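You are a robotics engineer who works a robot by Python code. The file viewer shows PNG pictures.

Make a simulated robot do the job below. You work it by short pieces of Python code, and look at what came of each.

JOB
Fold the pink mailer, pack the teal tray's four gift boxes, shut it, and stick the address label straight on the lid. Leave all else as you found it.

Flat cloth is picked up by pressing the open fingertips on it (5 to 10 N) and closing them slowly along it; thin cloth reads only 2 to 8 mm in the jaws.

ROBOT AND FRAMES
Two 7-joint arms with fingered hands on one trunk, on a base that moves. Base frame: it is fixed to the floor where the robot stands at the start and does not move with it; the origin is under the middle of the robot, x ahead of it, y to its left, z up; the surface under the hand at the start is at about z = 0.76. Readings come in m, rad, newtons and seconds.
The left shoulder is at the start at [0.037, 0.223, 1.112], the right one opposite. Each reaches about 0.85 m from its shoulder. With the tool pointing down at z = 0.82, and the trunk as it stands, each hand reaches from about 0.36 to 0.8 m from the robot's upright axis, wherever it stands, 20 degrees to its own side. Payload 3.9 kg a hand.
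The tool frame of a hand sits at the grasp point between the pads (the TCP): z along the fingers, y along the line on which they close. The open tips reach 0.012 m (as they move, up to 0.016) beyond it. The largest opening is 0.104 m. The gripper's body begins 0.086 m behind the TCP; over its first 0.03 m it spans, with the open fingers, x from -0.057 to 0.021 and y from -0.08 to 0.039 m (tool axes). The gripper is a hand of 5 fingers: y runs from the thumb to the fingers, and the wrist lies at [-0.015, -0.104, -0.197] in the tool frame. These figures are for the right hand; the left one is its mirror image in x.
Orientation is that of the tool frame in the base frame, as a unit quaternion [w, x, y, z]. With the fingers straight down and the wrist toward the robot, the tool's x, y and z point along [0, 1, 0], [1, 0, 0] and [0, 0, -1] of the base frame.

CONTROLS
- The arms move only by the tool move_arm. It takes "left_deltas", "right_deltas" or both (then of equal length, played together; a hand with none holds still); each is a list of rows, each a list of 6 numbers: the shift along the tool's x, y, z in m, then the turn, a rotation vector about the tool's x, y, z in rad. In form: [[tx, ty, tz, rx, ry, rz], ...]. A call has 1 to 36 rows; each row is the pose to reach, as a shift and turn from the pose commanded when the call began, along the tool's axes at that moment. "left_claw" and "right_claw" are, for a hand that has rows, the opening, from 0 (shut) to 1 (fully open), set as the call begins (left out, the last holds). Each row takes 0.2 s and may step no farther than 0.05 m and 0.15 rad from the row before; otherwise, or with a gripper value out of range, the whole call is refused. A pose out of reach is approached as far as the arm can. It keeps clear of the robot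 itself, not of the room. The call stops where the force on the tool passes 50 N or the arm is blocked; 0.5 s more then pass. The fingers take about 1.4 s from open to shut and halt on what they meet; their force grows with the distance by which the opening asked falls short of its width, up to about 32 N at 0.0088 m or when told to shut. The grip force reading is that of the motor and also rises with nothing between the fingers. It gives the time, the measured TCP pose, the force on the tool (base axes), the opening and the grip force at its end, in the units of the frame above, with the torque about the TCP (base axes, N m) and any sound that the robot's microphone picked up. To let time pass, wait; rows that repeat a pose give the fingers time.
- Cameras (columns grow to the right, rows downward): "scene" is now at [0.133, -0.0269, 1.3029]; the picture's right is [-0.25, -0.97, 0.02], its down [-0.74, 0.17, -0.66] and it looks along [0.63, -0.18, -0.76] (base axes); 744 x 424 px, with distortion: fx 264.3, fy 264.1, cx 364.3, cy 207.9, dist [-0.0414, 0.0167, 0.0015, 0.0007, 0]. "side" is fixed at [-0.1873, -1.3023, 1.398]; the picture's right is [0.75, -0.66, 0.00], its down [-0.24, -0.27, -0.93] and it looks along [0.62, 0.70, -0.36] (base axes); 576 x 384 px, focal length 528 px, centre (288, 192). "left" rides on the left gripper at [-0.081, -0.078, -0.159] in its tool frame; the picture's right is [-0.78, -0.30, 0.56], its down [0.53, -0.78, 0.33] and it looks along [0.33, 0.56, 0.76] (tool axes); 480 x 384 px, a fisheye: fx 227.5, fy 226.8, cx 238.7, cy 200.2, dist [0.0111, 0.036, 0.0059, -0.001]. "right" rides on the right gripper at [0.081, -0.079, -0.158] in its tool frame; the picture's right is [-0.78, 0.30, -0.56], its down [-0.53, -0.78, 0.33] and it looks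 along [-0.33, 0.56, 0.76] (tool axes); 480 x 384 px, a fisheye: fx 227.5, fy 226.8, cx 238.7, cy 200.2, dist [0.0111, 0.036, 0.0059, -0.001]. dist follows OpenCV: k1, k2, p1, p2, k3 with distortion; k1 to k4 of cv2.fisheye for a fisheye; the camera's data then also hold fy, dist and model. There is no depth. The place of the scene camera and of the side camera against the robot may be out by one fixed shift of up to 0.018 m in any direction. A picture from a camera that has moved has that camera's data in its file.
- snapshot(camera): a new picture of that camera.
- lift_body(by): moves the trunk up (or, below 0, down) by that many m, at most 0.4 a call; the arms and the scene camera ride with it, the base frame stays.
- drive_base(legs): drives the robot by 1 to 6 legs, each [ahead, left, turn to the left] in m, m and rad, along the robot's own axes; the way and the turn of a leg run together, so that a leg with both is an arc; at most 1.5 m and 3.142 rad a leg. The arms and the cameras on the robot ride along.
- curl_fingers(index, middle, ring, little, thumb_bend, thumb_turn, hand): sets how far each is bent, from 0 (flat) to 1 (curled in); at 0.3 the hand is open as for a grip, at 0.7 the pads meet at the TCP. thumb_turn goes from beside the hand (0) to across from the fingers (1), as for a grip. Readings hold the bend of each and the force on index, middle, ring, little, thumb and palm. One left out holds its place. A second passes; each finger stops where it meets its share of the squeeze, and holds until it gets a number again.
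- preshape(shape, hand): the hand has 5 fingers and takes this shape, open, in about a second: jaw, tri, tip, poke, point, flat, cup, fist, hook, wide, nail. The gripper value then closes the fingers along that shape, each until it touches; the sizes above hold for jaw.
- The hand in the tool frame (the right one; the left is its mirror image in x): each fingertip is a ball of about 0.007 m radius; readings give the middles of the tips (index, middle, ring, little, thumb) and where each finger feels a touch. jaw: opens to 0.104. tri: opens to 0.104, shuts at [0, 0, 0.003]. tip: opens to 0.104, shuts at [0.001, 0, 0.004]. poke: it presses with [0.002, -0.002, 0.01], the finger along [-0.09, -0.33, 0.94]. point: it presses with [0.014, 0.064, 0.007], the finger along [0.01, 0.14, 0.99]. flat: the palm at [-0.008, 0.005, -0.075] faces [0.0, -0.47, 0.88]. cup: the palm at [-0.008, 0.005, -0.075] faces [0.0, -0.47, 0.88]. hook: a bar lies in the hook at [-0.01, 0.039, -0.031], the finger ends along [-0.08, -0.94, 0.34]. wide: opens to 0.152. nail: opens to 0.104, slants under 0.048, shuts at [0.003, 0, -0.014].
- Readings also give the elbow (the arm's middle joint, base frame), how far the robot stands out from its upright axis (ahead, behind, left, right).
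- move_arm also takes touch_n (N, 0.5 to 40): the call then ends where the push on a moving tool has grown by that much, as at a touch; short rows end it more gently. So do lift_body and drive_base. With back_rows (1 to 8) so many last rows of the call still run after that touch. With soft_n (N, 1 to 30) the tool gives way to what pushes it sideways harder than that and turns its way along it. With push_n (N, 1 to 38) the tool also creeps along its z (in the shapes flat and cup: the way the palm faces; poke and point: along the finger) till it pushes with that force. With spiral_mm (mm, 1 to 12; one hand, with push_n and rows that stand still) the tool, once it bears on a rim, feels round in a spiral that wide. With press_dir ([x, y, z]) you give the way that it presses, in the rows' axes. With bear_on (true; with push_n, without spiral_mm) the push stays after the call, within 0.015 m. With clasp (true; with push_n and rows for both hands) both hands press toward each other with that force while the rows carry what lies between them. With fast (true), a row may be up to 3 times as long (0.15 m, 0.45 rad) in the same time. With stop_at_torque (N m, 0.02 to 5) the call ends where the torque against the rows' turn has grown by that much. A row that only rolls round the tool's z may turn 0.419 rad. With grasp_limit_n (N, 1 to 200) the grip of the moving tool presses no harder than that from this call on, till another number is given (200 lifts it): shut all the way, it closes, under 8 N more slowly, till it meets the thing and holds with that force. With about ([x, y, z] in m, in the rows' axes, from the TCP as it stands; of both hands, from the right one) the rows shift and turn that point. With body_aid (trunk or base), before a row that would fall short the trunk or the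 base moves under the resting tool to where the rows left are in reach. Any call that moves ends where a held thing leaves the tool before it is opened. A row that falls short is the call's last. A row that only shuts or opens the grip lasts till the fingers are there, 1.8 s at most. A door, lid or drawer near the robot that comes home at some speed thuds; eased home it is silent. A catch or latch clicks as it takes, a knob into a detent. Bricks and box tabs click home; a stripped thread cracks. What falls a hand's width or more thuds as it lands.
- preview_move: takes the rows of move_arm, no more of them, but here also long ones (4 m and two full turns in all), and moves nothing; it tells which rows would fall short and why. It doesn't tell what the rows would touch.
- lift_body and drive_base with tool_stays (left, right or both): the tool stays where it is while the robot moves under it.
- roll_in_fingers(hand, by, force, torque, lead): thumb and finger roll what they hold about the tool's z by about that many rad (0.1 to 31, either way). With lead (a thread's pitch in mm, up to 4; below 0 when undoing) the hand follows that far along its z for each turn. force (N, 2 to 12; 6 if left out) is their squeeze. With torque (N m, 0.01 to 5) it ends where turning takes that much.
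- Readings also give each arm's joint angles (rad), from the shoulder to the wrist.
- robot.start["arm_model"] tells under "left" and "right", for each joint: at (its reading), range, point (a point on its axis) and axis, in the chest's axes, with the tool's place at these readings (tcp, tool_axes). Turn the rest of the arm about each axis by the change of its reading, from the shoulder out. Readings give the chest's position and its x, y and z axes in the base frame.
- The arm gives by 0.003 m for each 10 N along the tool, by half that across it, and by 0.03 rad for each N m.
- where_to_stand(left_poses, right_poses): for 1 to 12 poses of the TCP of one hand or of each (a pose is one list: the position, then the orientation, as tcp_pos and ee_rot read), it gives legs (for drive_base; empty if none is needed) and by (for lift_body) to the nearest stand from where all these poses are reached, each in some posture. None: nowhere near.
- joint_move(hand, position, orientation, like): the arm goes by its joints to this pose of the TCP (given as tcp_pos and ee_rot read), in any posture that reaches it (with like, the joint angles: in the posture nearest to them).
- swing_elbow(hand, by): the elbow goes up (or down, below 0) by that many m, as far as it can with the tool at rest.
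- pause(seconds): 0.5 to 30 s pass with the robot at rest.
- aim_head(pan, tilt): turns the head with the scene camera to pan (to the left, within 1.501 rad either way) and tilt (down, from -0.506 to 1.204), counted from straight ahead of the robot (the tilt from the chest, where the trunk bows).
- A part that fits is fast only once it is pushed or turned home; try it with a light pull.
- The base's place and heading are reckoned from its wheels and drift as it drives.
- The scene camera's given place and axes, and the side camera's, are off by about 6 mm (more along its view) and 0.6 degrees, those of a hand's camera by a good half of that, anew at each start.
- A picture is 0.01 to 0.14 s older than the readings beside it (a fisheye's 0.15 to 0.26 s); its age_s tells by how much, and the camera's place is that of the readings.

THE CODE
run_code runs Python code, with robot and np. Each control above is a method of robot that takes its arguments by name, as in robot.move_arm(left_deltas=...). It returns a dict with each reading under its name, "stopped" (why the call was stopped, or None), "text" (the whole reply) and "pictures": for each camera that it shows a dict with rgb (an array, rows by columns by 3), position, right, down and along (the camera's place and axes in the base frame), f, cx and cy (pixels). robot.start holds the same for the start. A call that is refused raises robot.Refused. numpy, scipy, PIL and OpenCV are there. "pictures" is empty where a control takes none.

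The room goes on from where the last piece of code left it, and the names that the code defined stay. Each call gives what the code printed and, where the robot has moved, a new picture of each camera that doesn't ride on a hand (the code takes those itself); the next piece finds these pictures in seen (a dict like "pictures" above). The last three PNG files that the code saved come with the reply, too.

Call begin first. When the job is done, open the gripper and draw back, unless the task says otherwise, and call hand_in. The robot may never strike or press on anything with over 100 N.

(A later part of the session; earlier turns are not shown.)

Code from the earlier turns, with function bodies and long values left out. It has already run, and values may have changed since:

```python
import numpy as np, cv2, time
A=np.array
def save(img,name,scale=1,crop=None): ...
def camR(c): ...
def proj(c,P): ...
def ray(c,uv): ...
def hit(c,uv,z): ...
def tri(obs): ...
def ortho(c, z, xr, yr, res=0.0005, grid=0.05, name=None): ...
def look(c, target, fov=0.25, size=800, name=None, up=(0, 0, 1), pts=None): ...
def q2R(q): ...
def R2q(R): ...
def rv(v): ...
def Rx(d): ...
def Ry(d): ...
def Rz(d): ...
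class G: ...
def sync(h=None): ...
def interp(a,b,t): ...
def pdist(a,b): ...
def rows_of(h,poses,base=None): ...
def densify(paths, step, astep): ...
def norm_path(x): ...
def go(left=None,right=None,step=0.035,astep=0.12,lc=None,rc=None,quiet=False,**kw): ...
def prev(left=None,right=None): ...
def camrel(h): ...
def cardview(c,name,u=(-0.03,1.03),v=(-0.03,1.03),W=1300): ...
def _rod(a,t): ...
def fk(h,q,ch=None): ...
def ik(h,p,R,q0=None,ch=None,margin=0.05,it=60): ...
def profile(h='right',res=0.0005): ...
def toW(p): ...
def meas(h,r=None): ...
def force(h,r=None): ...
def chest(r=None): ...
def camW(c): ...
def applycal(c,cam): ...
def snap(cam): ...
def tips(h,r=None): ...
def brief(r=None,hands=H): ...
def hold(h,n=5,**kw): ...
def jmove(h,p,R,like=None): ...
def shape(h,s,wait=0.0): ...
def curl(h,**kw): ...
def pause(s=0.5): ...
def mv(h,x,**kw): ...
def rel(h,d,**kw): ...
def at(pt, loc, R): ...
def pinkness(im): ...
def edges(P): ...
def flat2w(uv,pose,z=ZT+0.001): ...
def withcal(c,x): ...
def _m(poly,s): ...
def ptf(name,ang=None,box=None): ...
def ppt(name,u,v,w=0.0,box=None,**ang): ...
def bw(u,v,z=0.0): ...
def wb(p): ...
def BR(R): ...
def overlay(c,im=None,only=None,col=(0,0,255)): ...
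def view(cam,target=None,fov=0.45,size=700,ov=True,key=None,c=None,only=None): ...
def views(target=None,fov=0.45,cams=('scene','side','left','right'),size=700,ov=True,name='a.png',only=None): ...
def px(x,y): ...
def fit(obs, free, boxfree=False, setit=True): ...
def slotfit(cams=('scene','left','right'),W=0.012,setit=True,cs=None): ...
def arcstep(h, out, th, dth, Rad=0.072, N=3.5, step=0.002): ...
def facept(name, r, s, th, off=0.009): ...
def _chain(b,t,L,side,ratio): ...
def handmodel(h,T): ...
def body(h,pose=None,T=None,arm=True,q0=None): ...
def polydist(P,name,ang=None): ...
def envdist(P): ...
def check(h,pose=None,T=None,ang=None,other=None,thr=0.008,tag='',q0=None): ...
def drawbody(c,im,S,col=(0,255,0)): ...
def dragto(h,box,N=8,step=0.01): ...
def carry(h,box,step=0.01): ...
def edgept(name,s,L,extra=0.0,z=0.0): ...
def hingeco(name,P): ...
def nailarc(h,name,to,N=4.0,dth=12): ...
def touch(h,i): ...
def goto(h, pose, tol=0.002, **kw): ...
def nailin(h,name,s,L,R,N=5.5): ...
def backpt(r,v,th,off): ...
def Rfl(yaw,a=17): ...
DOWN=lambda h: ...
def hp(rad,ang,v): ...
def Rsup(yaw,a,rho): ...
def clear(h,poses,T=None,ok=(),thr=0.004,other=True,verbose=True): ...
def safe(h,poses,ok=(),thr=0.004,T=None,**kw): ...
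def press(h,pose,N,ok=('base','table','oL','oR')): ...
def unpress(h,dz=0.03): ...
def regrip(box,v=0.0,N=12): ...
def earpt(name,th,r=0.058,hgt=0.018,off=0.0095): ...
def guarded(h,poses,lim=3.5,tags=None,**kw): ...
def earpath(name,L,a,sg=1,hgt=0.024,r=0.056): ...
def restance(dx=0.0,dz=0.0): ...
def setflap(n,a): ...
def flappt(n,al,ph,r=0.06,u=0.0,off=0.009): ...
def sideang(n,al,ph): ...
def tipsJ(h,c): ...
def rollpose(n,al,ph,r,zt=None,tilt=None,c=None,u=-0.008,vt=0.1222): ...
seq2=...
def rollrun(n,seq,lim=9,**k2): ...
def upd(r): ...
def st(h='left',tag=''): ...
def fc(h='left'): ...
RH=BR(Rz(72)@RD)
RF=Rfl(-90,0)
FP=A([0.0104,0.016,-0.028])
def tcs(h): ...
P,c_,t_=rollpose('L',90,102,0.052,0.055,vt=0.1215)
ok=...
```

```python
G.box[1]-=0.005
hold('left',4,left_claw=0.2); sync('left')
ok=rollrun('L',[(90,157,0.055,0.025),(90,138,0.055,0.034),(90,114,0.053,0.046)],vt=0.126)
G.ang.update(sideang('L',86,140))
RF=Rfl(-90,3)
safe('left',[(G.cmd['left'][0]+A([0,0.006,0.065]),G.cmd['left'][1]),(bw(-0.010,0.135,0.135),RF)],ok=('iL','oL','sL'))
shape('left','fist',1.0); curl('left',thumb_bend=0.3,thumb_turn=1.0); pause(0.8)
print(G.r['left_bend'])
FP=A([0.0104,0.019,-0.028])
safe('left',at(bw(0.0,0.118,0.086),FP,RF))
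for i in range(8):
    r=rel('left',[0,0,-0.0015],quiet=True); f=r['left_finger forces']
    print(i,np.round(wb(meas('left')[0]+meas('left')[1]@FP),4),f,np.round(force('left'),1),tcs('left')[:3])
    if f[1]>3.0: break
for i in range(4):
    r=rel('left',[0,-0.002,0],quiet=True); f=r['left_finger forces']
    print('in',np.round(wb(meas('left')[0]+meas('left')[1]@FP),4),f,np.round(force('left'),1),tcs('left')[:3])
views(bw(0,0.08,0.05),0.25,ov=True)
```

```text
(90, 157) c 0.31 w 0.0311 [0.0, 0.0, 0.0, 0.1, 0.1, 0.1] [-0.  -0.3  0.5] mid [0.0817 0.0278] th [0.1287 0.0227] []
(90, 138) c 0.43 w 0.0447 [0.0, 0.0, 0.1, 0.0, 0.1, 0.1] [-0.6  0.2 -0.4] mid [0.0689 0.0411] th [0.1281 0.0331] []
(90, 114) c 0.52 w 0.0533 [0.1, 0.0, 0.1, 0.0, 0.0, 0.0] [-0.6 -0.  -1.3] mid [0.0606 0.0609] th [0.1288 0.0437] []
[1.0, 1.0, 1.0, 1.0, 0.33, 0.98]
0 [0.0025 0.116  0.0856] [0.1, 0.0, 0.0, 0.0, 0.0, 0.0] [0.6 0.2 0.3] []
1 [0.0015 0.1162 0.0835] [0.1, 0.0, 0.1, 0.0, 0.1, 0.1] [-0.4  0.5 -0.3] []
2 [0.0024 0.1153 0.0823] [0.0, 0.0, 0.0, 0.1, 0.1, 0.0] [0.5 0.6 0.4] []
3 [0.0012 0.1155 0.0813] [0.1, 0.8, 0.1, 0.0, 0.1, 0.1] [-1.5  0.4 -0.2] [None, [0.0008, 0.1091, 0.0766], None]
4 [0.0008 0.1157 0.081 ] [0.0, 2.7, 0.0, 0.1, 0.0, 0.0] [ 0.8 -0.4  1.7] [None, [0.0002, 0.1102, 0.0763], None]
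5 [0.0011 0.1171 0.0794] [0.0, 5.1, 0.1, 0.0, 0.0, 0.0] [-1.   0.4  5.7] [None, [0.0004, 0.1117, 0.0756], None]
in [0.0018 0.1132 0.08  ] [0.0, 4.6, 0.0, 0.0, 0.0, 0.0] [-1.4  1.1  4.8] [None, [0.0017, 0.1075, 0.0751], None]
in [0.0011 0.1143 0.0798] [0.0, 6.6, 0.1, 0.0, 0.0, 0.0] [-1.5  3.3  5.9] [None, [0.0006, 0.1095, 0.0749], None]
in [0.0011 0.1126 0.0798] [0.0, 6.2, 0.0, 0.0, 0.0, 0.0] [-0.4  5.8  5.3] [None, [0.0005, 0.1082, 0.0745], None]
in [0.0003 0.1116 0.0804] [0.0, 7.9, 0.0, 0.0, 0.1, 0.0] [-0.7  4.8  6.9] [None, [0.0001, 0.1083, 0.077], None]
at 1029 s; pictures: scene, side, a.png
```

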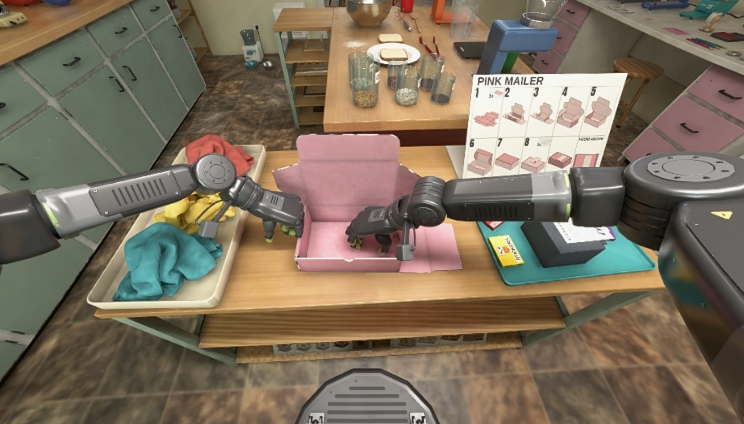

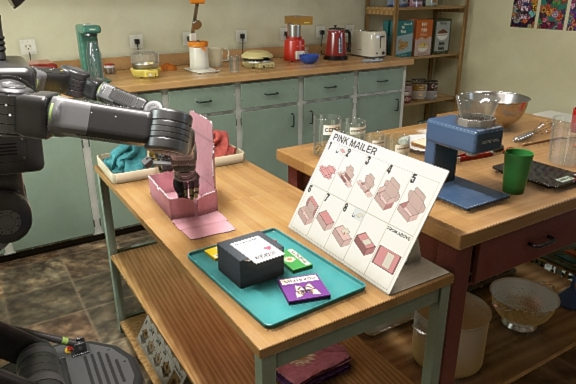

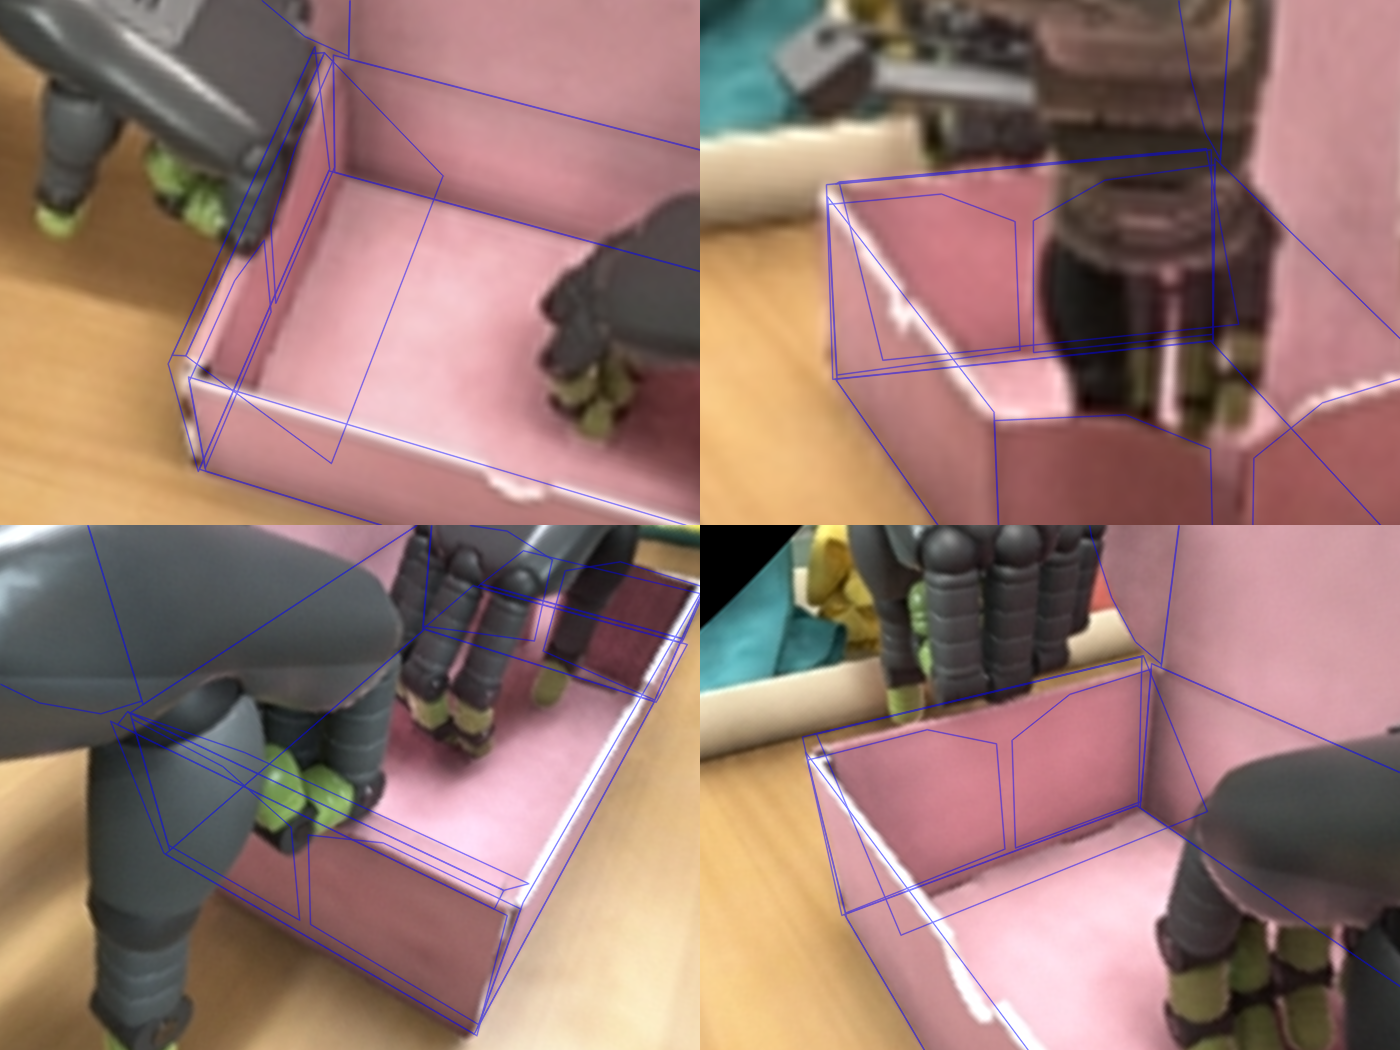

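```python
sync('left')
r=rel('left',[0,0.004,0.012],quiet=True,step=0.004); r=rel('left',[0,0.03,0.06],quiet=True); st()
pause(3)
G.ang.update(sideang('L',90,180))
print(G.sounds)
views(bw(0,0.09,0.03),0.2,ov=False)
```

```text
w 0.0654 [0.0, 0.1, 0.0, 0.0, 0.1, 0.1] [-0.   0.1 -0.8] tcp [-0.0086  0.16    0.1213] [] None
[]
at 1034 s; pictures: scene, side, a.png
```

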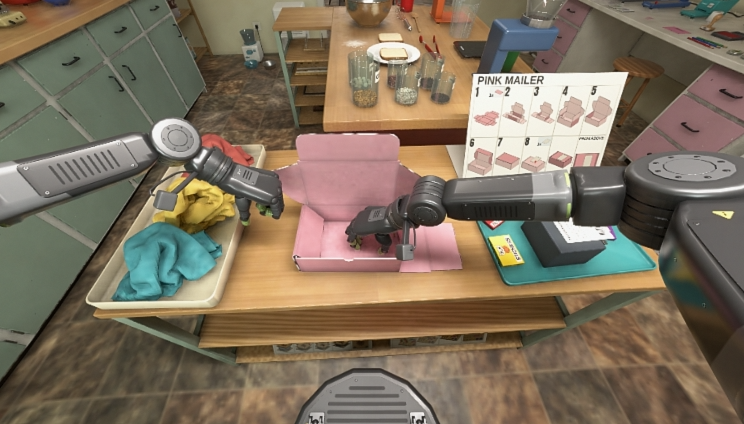

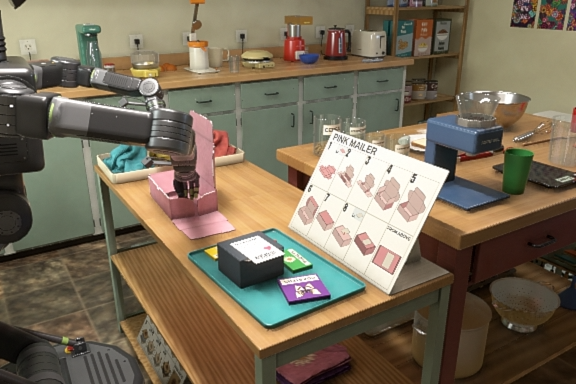

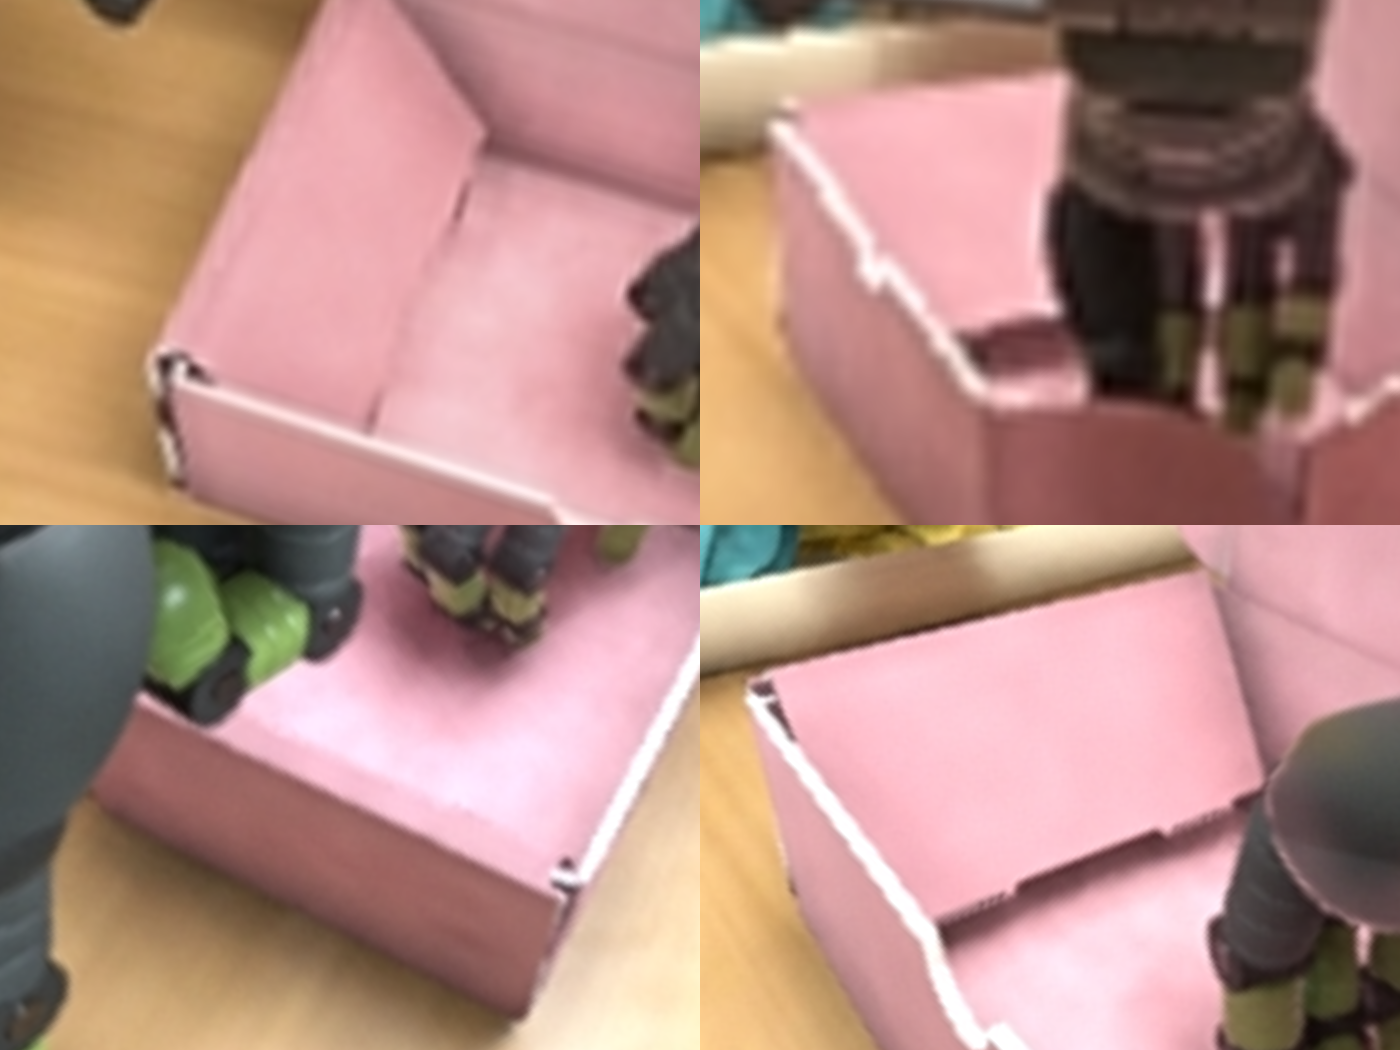

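```python
G.ang.update(sideang('L',86,145))
safe('left',at(bw(0.0,0.118,0.088),FP,RF))
def fst(tag=''):
    print(tag,np.round(wb(meas('left')[0]+meas('left')[1]@FP),4),G.r['left_finger forces'],np.round(force('left'),1),tcs('left')[:3])
for i in range(8):
    r=rel('left',[0,0,-0.002],quiet=True)
    if r['left_finger forces'][1]>3.0: break
fst('touch')
r=rel('left',[0,-0.005,0],quiet=True,step=0.002); fst('in')
for i in range(12):
    dy=float(np.clip((force('left')[1]-2.0)*0.0005,-0.0015,0.0015))
    r=upd(robot.move_arm(left_deltas=rows_of('left',[(G.cmd['left'][0]+A([0,dy,-0.002]),G.cmd['left'][1])]))); G.cmd['left']=(G.cmd['left'][0]+A([0,dy,-0.002]),G.cmd['left'][1]); fst(i)
    if r['stopped'] or force('left')[2]>27 or G.sounds: break
views(bw(0,0.10,0.03),0.2,ov=False)
```

```text
touch [0.0001 0.1177 0.0822] [0.0, 5.3, 0.0, 0.0, 0.0, 0.2] [0.6 0.2 5. ] [None, [-0.0003, 0.1128, 0.0772], None]
in [-0.0002  0.1135  0.0806] [0.1, 4.2, 0.1, 0.0, 0.0, 0.1] [0.7 1.3 3.7] [None, [-0.0004, 0.1083, 0.0765], None]
0 [0.0002 0.1131 0.0802] [0.0, 6.9, 0.1, 0.0, 0.0, 0.0] [-0.7  1.1  7.7] [None, [0.0004, 0.1077, 0.0752], None]
1 [0.0006 0.1116 0.0801] [0.0, 9.0, 0.1, 0.0, 0.0, 0.0] [-2.1  1.6  9.2] [None, [0.0004, 0.1078, 0.0756], None]
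2 [-0.0001  0.112   0.0791] [0.0, 10.1, 0.0, 0.1, 0.0, 0.0] [-2.4  3.4  9.2] [None, [-0.0009, 0.1082, 0.0756], None]
3 [-0.0001  0.1117  0.0785] [0.0, 13.6, 0.0, 0.0, 0.0, 0.1] [-0.3  1.9 13. ] [None, [-0.0007, 0.1093, 0.0743], None]
4 [0.0001 0.1118 0.0784] [0.0, 16.2, 0.0, 0.0, 0.1, 0.0] [-1.9  1.2 16.1] [None, [-0.0, 0.1094, 0.0746], None]
5 [0.0007 0.1108 0.0793] [0.1, 19.2, 0.0, 0.1, 0.0, 0.0] [-1.6  2.4 19.6] [None, [0.0003, 0.109, 0.0753], None]
6 [0.0006 0.1107 0.0782] [0.0, 22.7, 0.0, 0.1, 0.1, 0.0] [-1.9  1.7 23.1] [None, [0.0005, 0.1103, 0.0757], None]
7 [0.0007 0.1108 0.0779] [0.0, 23.9, 0.0, 0.0, 0.1, 0.1] [-3.6  1.3 24.4] [None, [0.0007, 0.1112, 0.0752], None]
8 [0.0007 0.1096 0.079 ] [0.0, 26.8, 0.0, 0.0, 0.0, 0.1] [-3.2  0.1 26.9] [None, [0.0001, 0.1115, 0.0752], None]
9 [0.0009 0.1067 0.077 ] [0.0, 31.1, 0.0, 0.0, 0.1, 0.0] [-4.3 -0.2 31.7] [None, [-0.0, 0.1105, 0.075], None]
at 1044 s; pictures: scene, side, a.png
```

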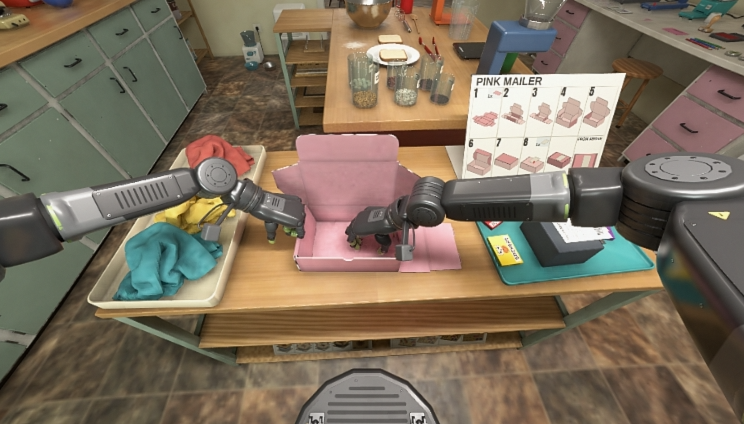

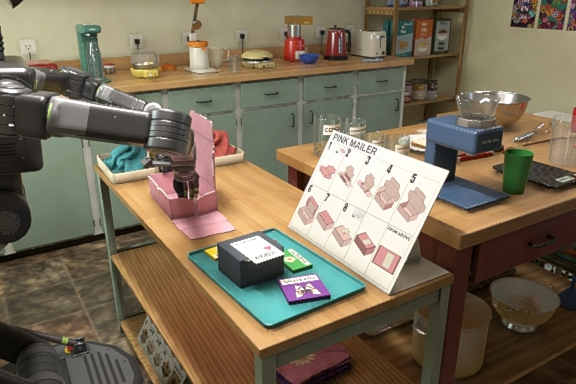

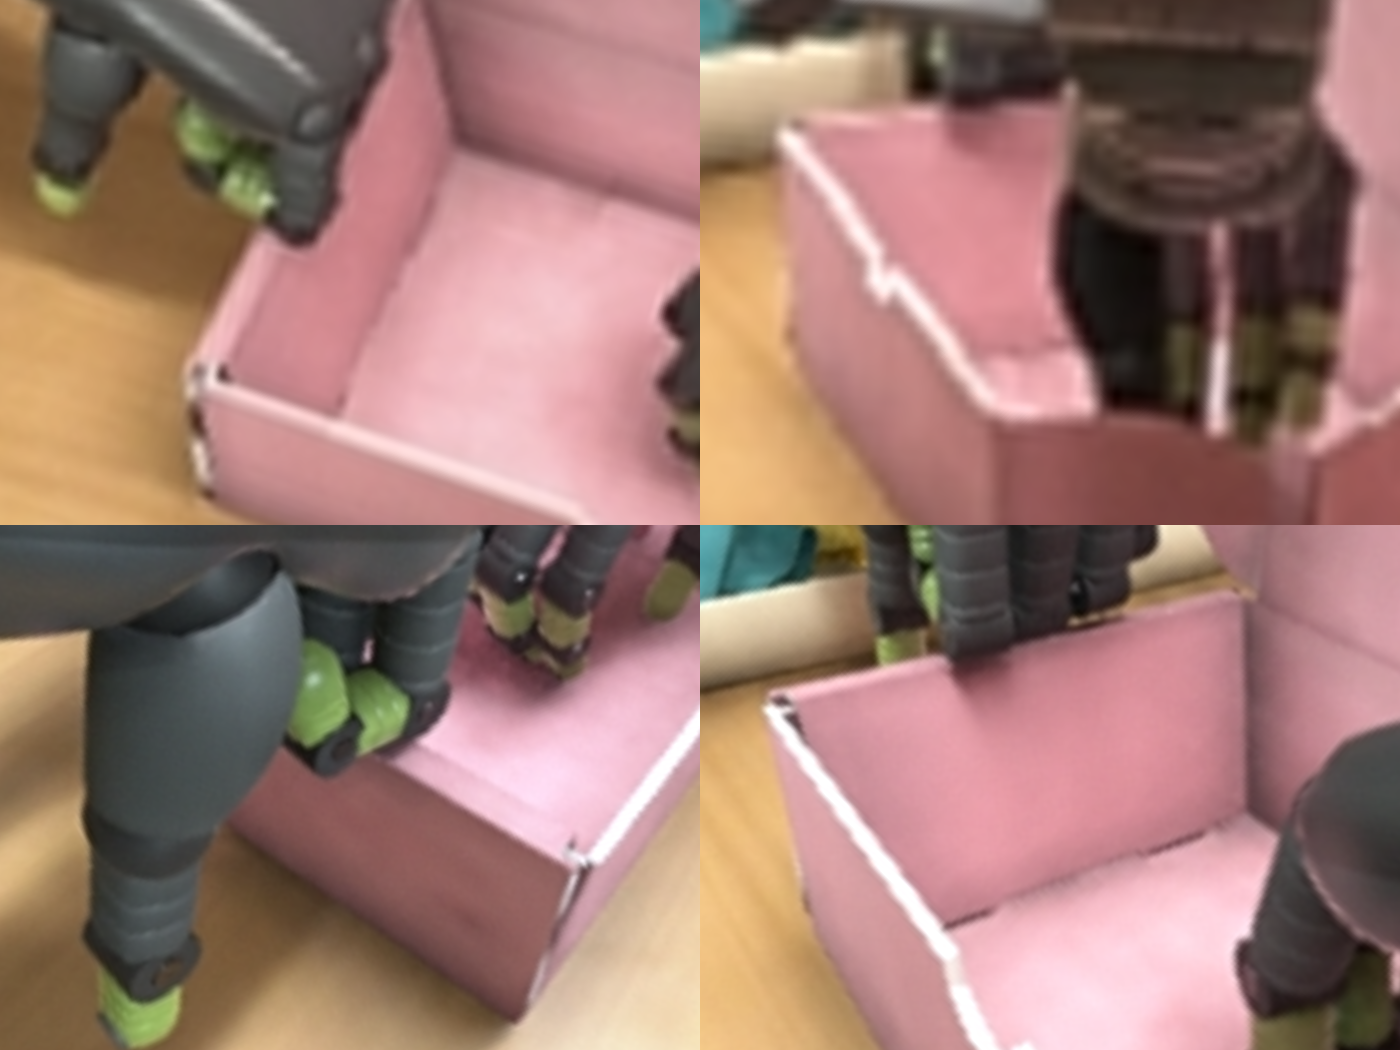

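```python
unpress('right',0.03)
G.ang.update(sideang('L',90,168)); G.ang.update(B=89,lid=-2)
safe('right',[(bw(-0.03,-0.06,0.12),RH),(bw(-0.04,-0.08,0.14),RH)],ok=('dR',))
shape('right','point',0.8); curl('right',index=0.0); pause(1.3)
IPR=A(G.r['right_fingertips'][0]); print(G.r['right_bend'],G.r['right_fingertips']); fst()
ob=body('left')
for yaw in (70,80):
    for a in (-5,-12):
        for v in (0.075,0.105):
            check('right',at(bw(-0.005,v,0.02),IPR,Rfl(yaw,a)),other=ob,tag=str((yaw,a,v)))
```

```text
!! right off by 0.0098 m 0.007 rad
[0.09, 1.0, 1.0, 1.0, 0.99, 0.87] [[0.0108, 0.0855, -0.0129], [-0.0097, -0.0077, -0.0568], [-0.025, -0.0099, -0.0623], [-0.037, -0.0104, -0.0675], [0.0175, 0.031, -0.0268]]
 [0.0021 0.1071 0.074 ] [0.1, 26.1, 0.0, 0.0, 0.1, 0.0] [-2.   0.9 26.4] [None, [0.0016, 0.1176, 0.0741], None]
(70, -5, 0.075) right ik 0mm 0.00 [ 1.3  0.4 -1.7  1.6  1.2 -0.8  0.1]  other[index1-index1 25]
(70, -5, 0.105) right ik 0mm 0.00 [ 1.3  0.3 -1.7  1.6  1.2 -0.8  0.1]  eFL[index3 -3,index2 0] eBL[index3 1,index2 4] oL[index3 -0,index2 3] iL[index2 -7,index3 -7,index1 5] other[index1-index1 2]
(70, -12, 0.075) right ik 0mm 0.00 [ 1.3  0.3 -1.7  1.6  1.3 -0.9  0.1]  other[index1-index1 21]
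(70, -12, 0.105) right ik 0mm 0.00 [ 1.3  0.2 -1.7  1.5  1.3 -0.9  0.1]  eFL[index3 -3,index2 -2,index1 7] eBL[index3 1,index2 2] oL[index3 -0,index2 1,index1 8] sL[index1 5,index2 5] iL[index2 -8,index3 -5,index1 0] other[index1-index1 -3]
(80, -5, 0.075) right ik 0mm 0.00 [ 1.3  0.4 -1.6  1.5  1.4 -0.8 -0.3]  other[index1-index1 26]
(80, -5, 0.105) right ik 0mm 0.00 [ 1.3  0.3 -1.6  1.4  1.4 -0.8 -0.3]  eFL[index3 -3,index2 0] eBL[index3 1,index2 4] oL[index3 -0,index2 3] iL[index2 -7,index3 -7,index1 6] other[index1-index1 4]
(80, -12, 0.075) right ik 0mm 0.00 [ 1.3  0.3 -1.7  1.5  1.4 -0.9 -0.2]  other[index1-index1 21]
(80, -12, 0.105) right ik 0mm 0.00 [ 1.3  0.2 -1.7  1.4  1.4 -1.  -0.2]  eFL[index3 -3,index2 -2,index1 8] eBL[index3 1,index2 2] oL[index3 -0,index2 1] sL[index1 6,index2 6] iL[index2 -8,index3 -5,index1 1] other[index1-index1 -1]
at 1054 s; pictures: scene, side
```

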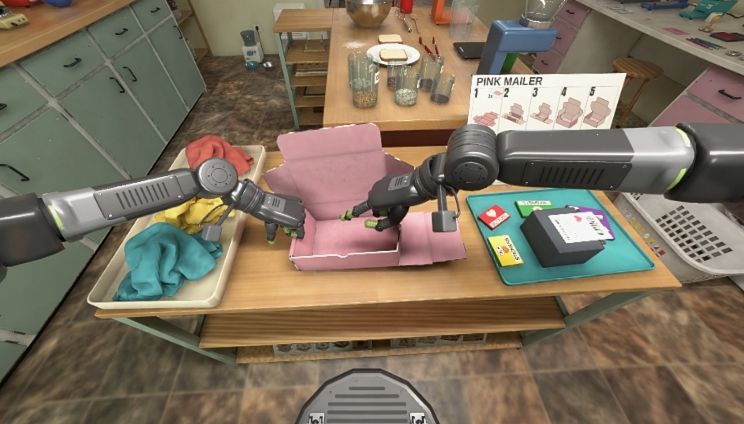

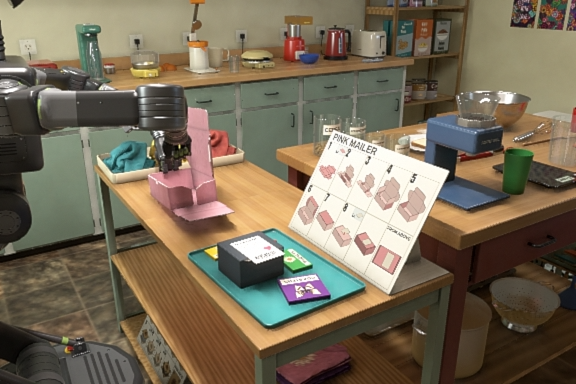

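```python
def nudge(h,d,n=1,**kw):
    p,R=G.cmd[h]; P=[(p+A(d,float)*(j+1)/n,R) for j in range(n)]
    r=upd(robot.move_arm(**{h+'_deltas':rows_of(h,P)},**kw))
    if r['stopped']: sync(h); print('stopped',r['stopped'])
    else: G.cmd[h]=P[-1]
    return r
for i in range(6):
    nudge('left',[0,-0.002,0.0012]); fst(i)
    if force('left')[1]>4.5: break
print(G.r['right_bend'],G.r['right_fingertips'][0])
views(bw(0,0.03,0.04),0.36)
```

```text
0 [0.0025 0.1056 0.0743] [0.0, 23.4, 0.0, 0.0, 0.0, 0.1] [-2.1 -0.9 23. ] [None, [0.0019, 0.1164, 0.0749], None]
1 [0.0025 0.1046 0.0751] [0.0, 21.4, 0.1, 0.1, 0.1, 0.1] [-1.7 -2.  21.3] [None, [0.0021, 0.1155, 0.0748], None]
2 [0.0026 0.1012 0.0746] [0.1, 18.7, 0.0, 0.0, 0.0, 0.0] [ 0.5 -2.  18.4] [None, [0.0014, 0.1126, 0.0744], None]
3 [0.0007 0.0993 0.0735] [0.0, 17.1, 0.0, 0.0, 0.0, 0.0] [ 0.2 -2.1 17.8] [None, [0.0002, 0.1104, 0.0736], None]
4 [0.0019 0.097  0.074 ] [0.0, 13.6, 0.1, 0.0, 0.0, 0.0] [ 0.5 -1.9 14.2] [None, [0.0018, 0.1079, 0.074], None]
5 [0.002  0.0968 0.074 ] [0.0, 14.6, 0.0, 0.1, 0.0, 0.0] [-0.4  1.8 15.1] [None, [0.0017, 0.1079, 0.0746], None]
[0.09, 1.0, 1.0, 1.0, 0.99, 0.87] [0.0108, 0.0855, -0.0129]
at 1058 s; pictures: scene, side, a.png
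```

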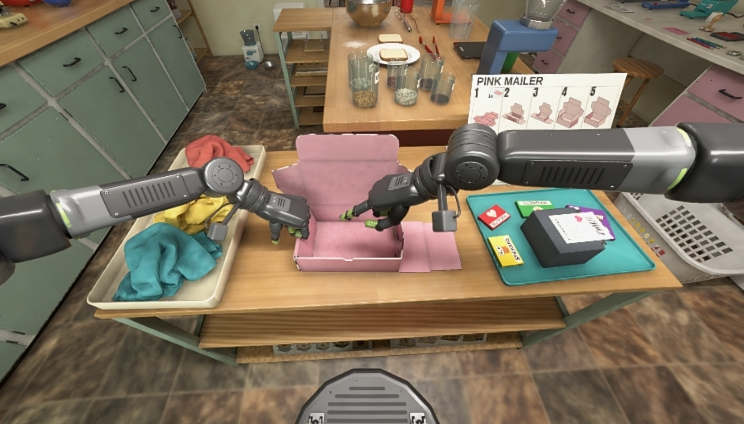

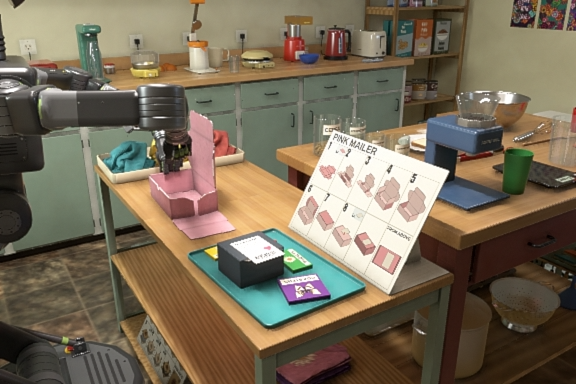

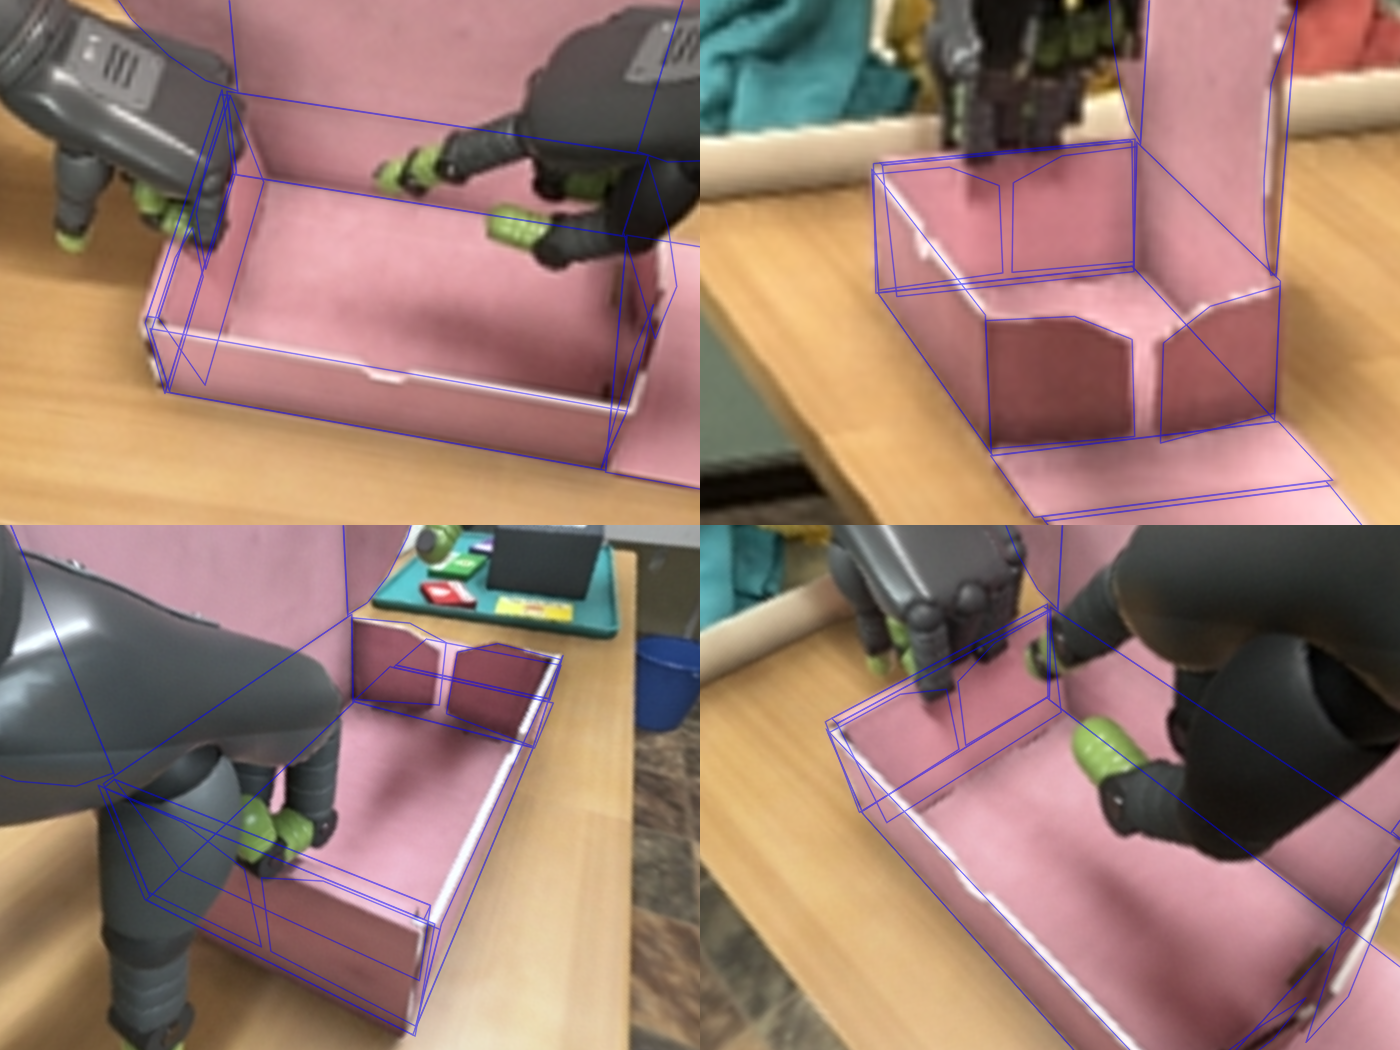

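```python
curl('right',index=0.0); pause(1.0)
IPR=A(G.r['right_fingertips'][0]); print(G.r['right_bend'],IPR)
G.ang.update(sideang('L',90,165))
ob=body('left')
RI=Rfl(82,-3)
for v in (0.065,0.10,0.108): check('right',at(bw(-0.015,v,0.021),IPR,RI),other=ob,tag=str(v))
safe('right',[at(bw(-0.015,0.045,0.10),IPR,RI),at(bw(-0.015,0.06,0.045),IPR,RI),at(bw(-0.015,0.07,0.021),IPR,RI)],thr=0.002)
for i in range(24):
    r=nudge('right',[0,0.002,0]); f=r['right_finger forces']
    print(i,wb(tips('right')[0]),f,np.round(force('right'),1),tcs('right')[:1],np.round(force('left'),1))
    if f[0]>5 or G.sounds or max(f[1:])>1.5 or wb(tips('right')[0])[1]>0.103: break
fst()
views(bw(0,0.09,0.03),0.2,ov=False)
```

```text
[0.09, 1.0, 1.0, 1.0, 0.99, 0.87] [ 0.0108  0.0855 -0.0129]
0.065 right ik 0mm 0.00 [ 1.3  0.4 -1.6  1.5  1.5 -0.8 -0.4]  other[index1-index1 26]
0.1 right ik 0mm 0.00 [ 1.3  0.3 -1.6  1.5  1.4 -0.8 -0.3]  eFL[index3 2,index2 6] oL[index3 5] iL[index3 -8,index2 -6] other[index1-index1 -0]
0.108 right ik 0mm 0.00 [ 1.3  0.3 -1.6  1.5  1.4 -0.8 -0.3]  eFL[index3 -6,index2 -2] oL[index3 -3,index2 1] iL[index2 -8,index3 -3,index1 4] other[index1-index1 -6]
0 [-0.0136  0.0723  0.0224] [0.0, 0.1, 0.1, 0.0, 0.1, 0.1] [ 0.5  0.3 -0.2] [] [-1.4  1.5 16. ]
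1 [-0.0145  0.0751  0.0218] [0.1, 0.0, 0.0, 0.1, 0.0, 0.0] [0.1 0.  1.1] [] [-0.4  1.4 15.2]
2 [-0.0129  0.0764  0.0223] [0.1, 0.0, 0.0, 0.1, 0.1, 0.1] [ 0.   0.3 -0.7] [] [-1.7  0.8 15.8]
3 [-0.015   0.0779  0.0206] [0.0, 0.1, 0.0, 0.0, 0.0, 0.0] [0.5 0.  0.9] [] [-0.9  1.3 15. ]
4 [-0.0136  0.0803  0.0212] [0.0, 0.0, 0.0, 0.1, 0.0, 0.0] [ 0.3  1.2 -0.1] [] [-1.2  0.8 14.6]
5 [-0.0124  0.0806  0.0225] [0.0, 0.1, 0.1, 0.0, 0.0, 0.0] [0.6 0.5 0.7] [] [-1.8  1.  14.4]
6 [-0.0125  0.0836  0.0209] [0.1, 0.1, 0.0, 0.0, 0.1, 0.1] [0.8 0.3 0.6] [] [-0.7  1.5 15.5]
7 [-0.0155  0.0853  0.0214] [0.6, 0.1, 0.1, 0.0, 0.0, 0.0] [ 0.4  0.2 -0.9] [[-0.0182, 0.0936, 0.0213]] [ 0.2  1.  14.3]
8 [-0.0146  0.0844  0.0231] [3.8, 0.1, 0.0, 0.1, 0.0, 0.1] [-0.6 -3.6  0.9] [[-0.0175, 0.0933, 0.021]] [-0.7  2.  15.4]
9 [-0.0137  0.0856  0.0233] [6.9, 0.1, 0.0, 0.0, 0.0, 0.0] [-0.3 -6.3  3.6] [[-0.0174, 0.0932, 0.0209]] [ 0.2  2.7 14.4]
 [0.0021 0.0969 0.0739] [0.0, 14.9, 0.0, 0.0, 0.0, 0.0] [ 0.2  2.7 14.4] [None, [0.0011, 0.1076, 0.0741], None]
at 1068 s; pictures: scene, side, a.png
```

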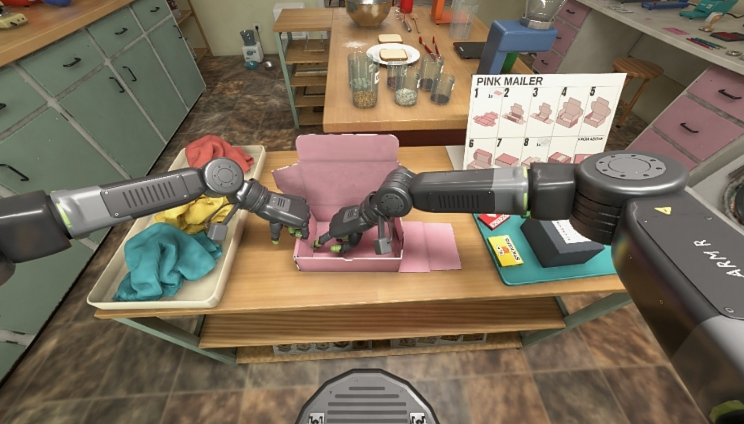

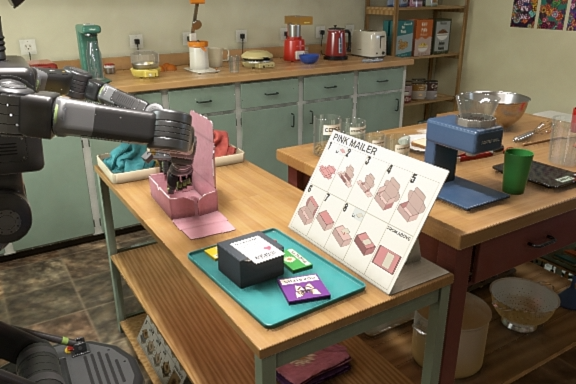

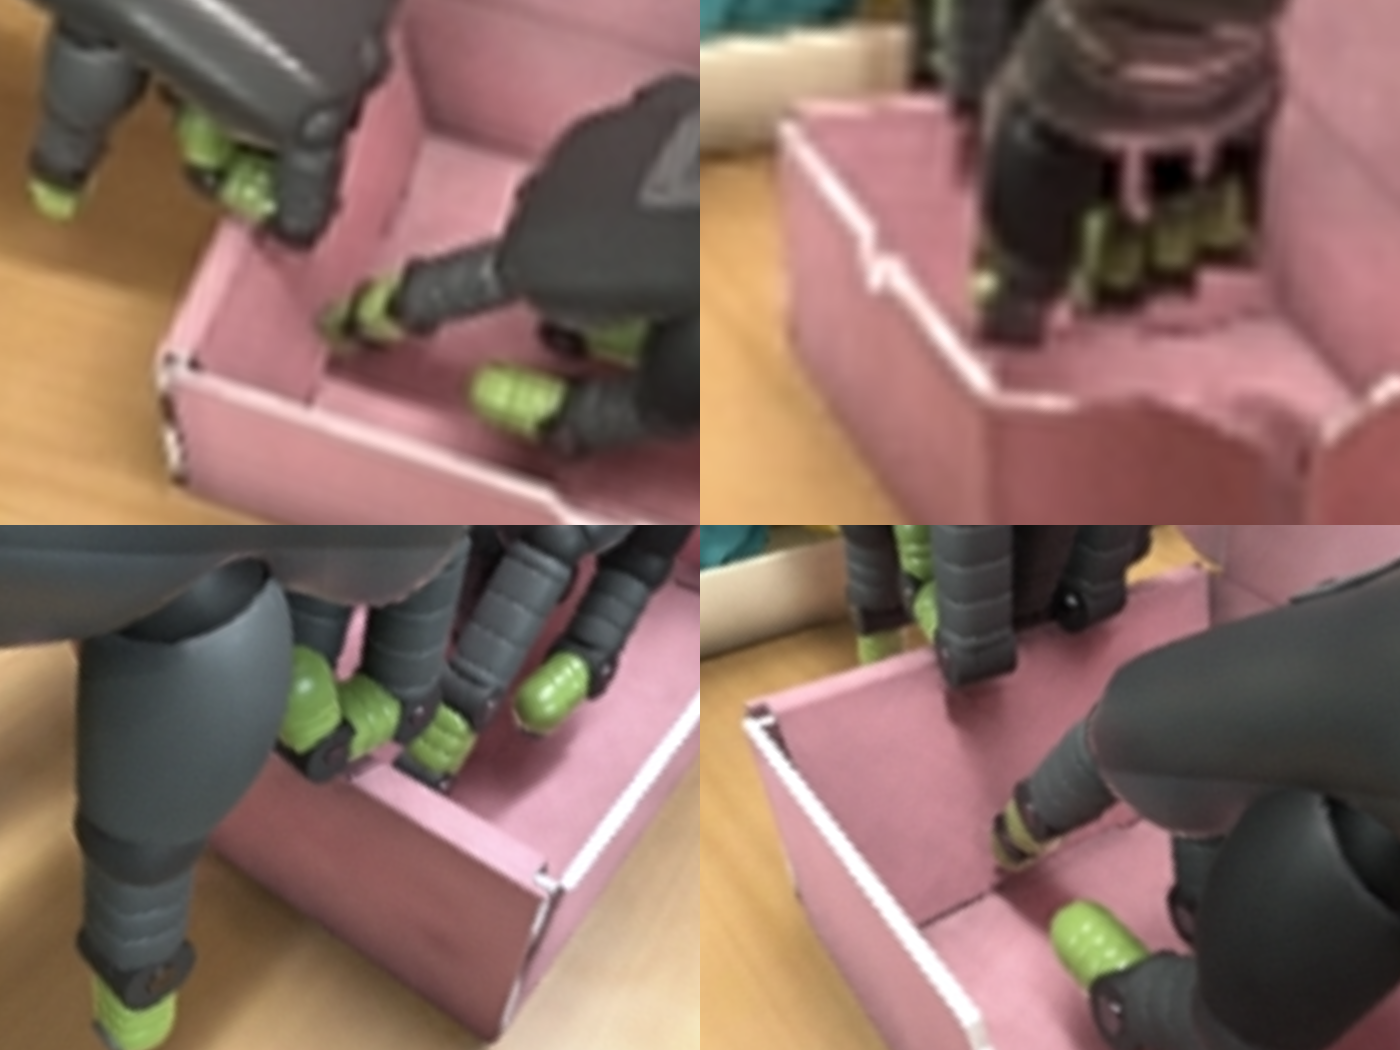

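```python
nudge('right',[0,-0.002,0])
for i in range(10):
    f=G.r['left_finger forces'][1]
    if f<5.0: break
    nudge('left',[0,0.0,min(0.002,(f-4)*0.0006)]); fst('ease'); print('    R',G.r['right_finger forces'][0],tcs('right')[:1])
for i in range(20):
    r=nudge('right',[0,0.0015,0]); f=r['right_finger forces']; t=tcs('right')[:1]
    print(i,f,np.round(force('right'),1),t,'| L',r['left_finger forces'][1],np.round(force('left'),1),tcs('left')[1:2])
    if f[0]>6.5 or G.sounds or max(f[1:])>1.5 or (t and t[0] and t[0][1]>0.1075): break
views(bw(0,0.09,0.03),0.2,ov=False)
```

```text
ease [0.002  0.097  0.0739] [0.0, 11.4, 0.0, 0.0, 0.0, 0.0] [ 2.   2.2 10.9] [None, [0.0011, 0.1078, 0.074], None]
    R 3.7 [[-0.0192, 0.095, 0.0189]]
ease [0.0018 0.097  0.074 ] [0.1, 7.9, 0.1, 0.1, 0.1, 0.1] [ 1.3 -0.4  7.5] [None, [0.0004, 0.1086, 0.0742], None]
    R 0.7 [[-0.0176, 0.0926, 0.0171]]
ease [0.0019 0.0976 0.0741] [0.0, 3.8, 0.0, 0.1, 0.0, 0.1] [ 0.4 -1.5  4.1] [None, [0.0011, 0.1087, 0.0739], None]
    R 0.3 []
0 [2.6, 0.0, 0.1, 0.0, 0.1, 0.0] [-0.2 -2.8  0.3] [[-0.0169, 0.0928, 0.0174]] | L 4.3 [1.7 0.5 4.8] [[0.0015, 0.1088, 0.0747]]
1 [1.7, 0.1, 0.0, 0.1, 0.0, 0.0] [ 0.4 -1.9  0.5] [[-0.014, 0.0953, 0.0186]] | L 4.8 [0.6 1.  4.4] [[0.0014, 0.1091, 0.0744]]
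2 [3.7, 0.1, 0.1, 0.0, 0.0, 0.0] [-1.4 -3.8  1.8] [[-0.0174, 0.0946, 0.0166]] | L 4.6 [-0.3  1.8  3.5] [[0.0, 0.1111, 0.0758]]
3 [1.5, 0.0, 0.1, 0.0, 0.0, 0.0] [-0.  -0.8  0.1] [[-0.0179, 0.0938, 0.0147]] | L 5.1 [0.8 0.3 3.7] [[-0.0005, 0.1105, 0.0751]]
4 [3.0, 0.0, 0.0, 0.1, 0.0, 0.0] [-1.1 -2.6  0.6] [[-0.0159, 0.0937, 0.0142]] | L 4.9 [1.1 1.5 4.9] [[0.0001, 0.1103, 0.0753]]
5 [3.6, 0.1, 0.1, 0.1, 0.1, 0.0] [ 1.8 -2.5  1.4] [[-0.0167, 0.0944, 0.0118]] | L 5.4 [-0.2  1.8  6.5] [[0.0006, 0.1108, 0.0747]]
6 [0.3, 0.0, 0.0, 0.1, 0.1, 0.0] [ 0.2 -1.2  0.3] [] | L 0.0 [-0.2 -0.4 -0.2] []
7 [0.4, 0.0, 0.0, 0.0, 0.0, 0.0] [ 0.8 -0.4  0.5] [] | L 0.0 [-0.2 -0.  -0.1] []
8 [0.4, 0.1, 0.1, 0.1, 0.0, 0.0] [-0.9 -0.1 -0.4] [[-0.0175, 0.1228, 0.0326]] | L 0.0 [ 0.2 -0.1 -0.9] []
at 1078 s; pictures: scene, side, a.png
```

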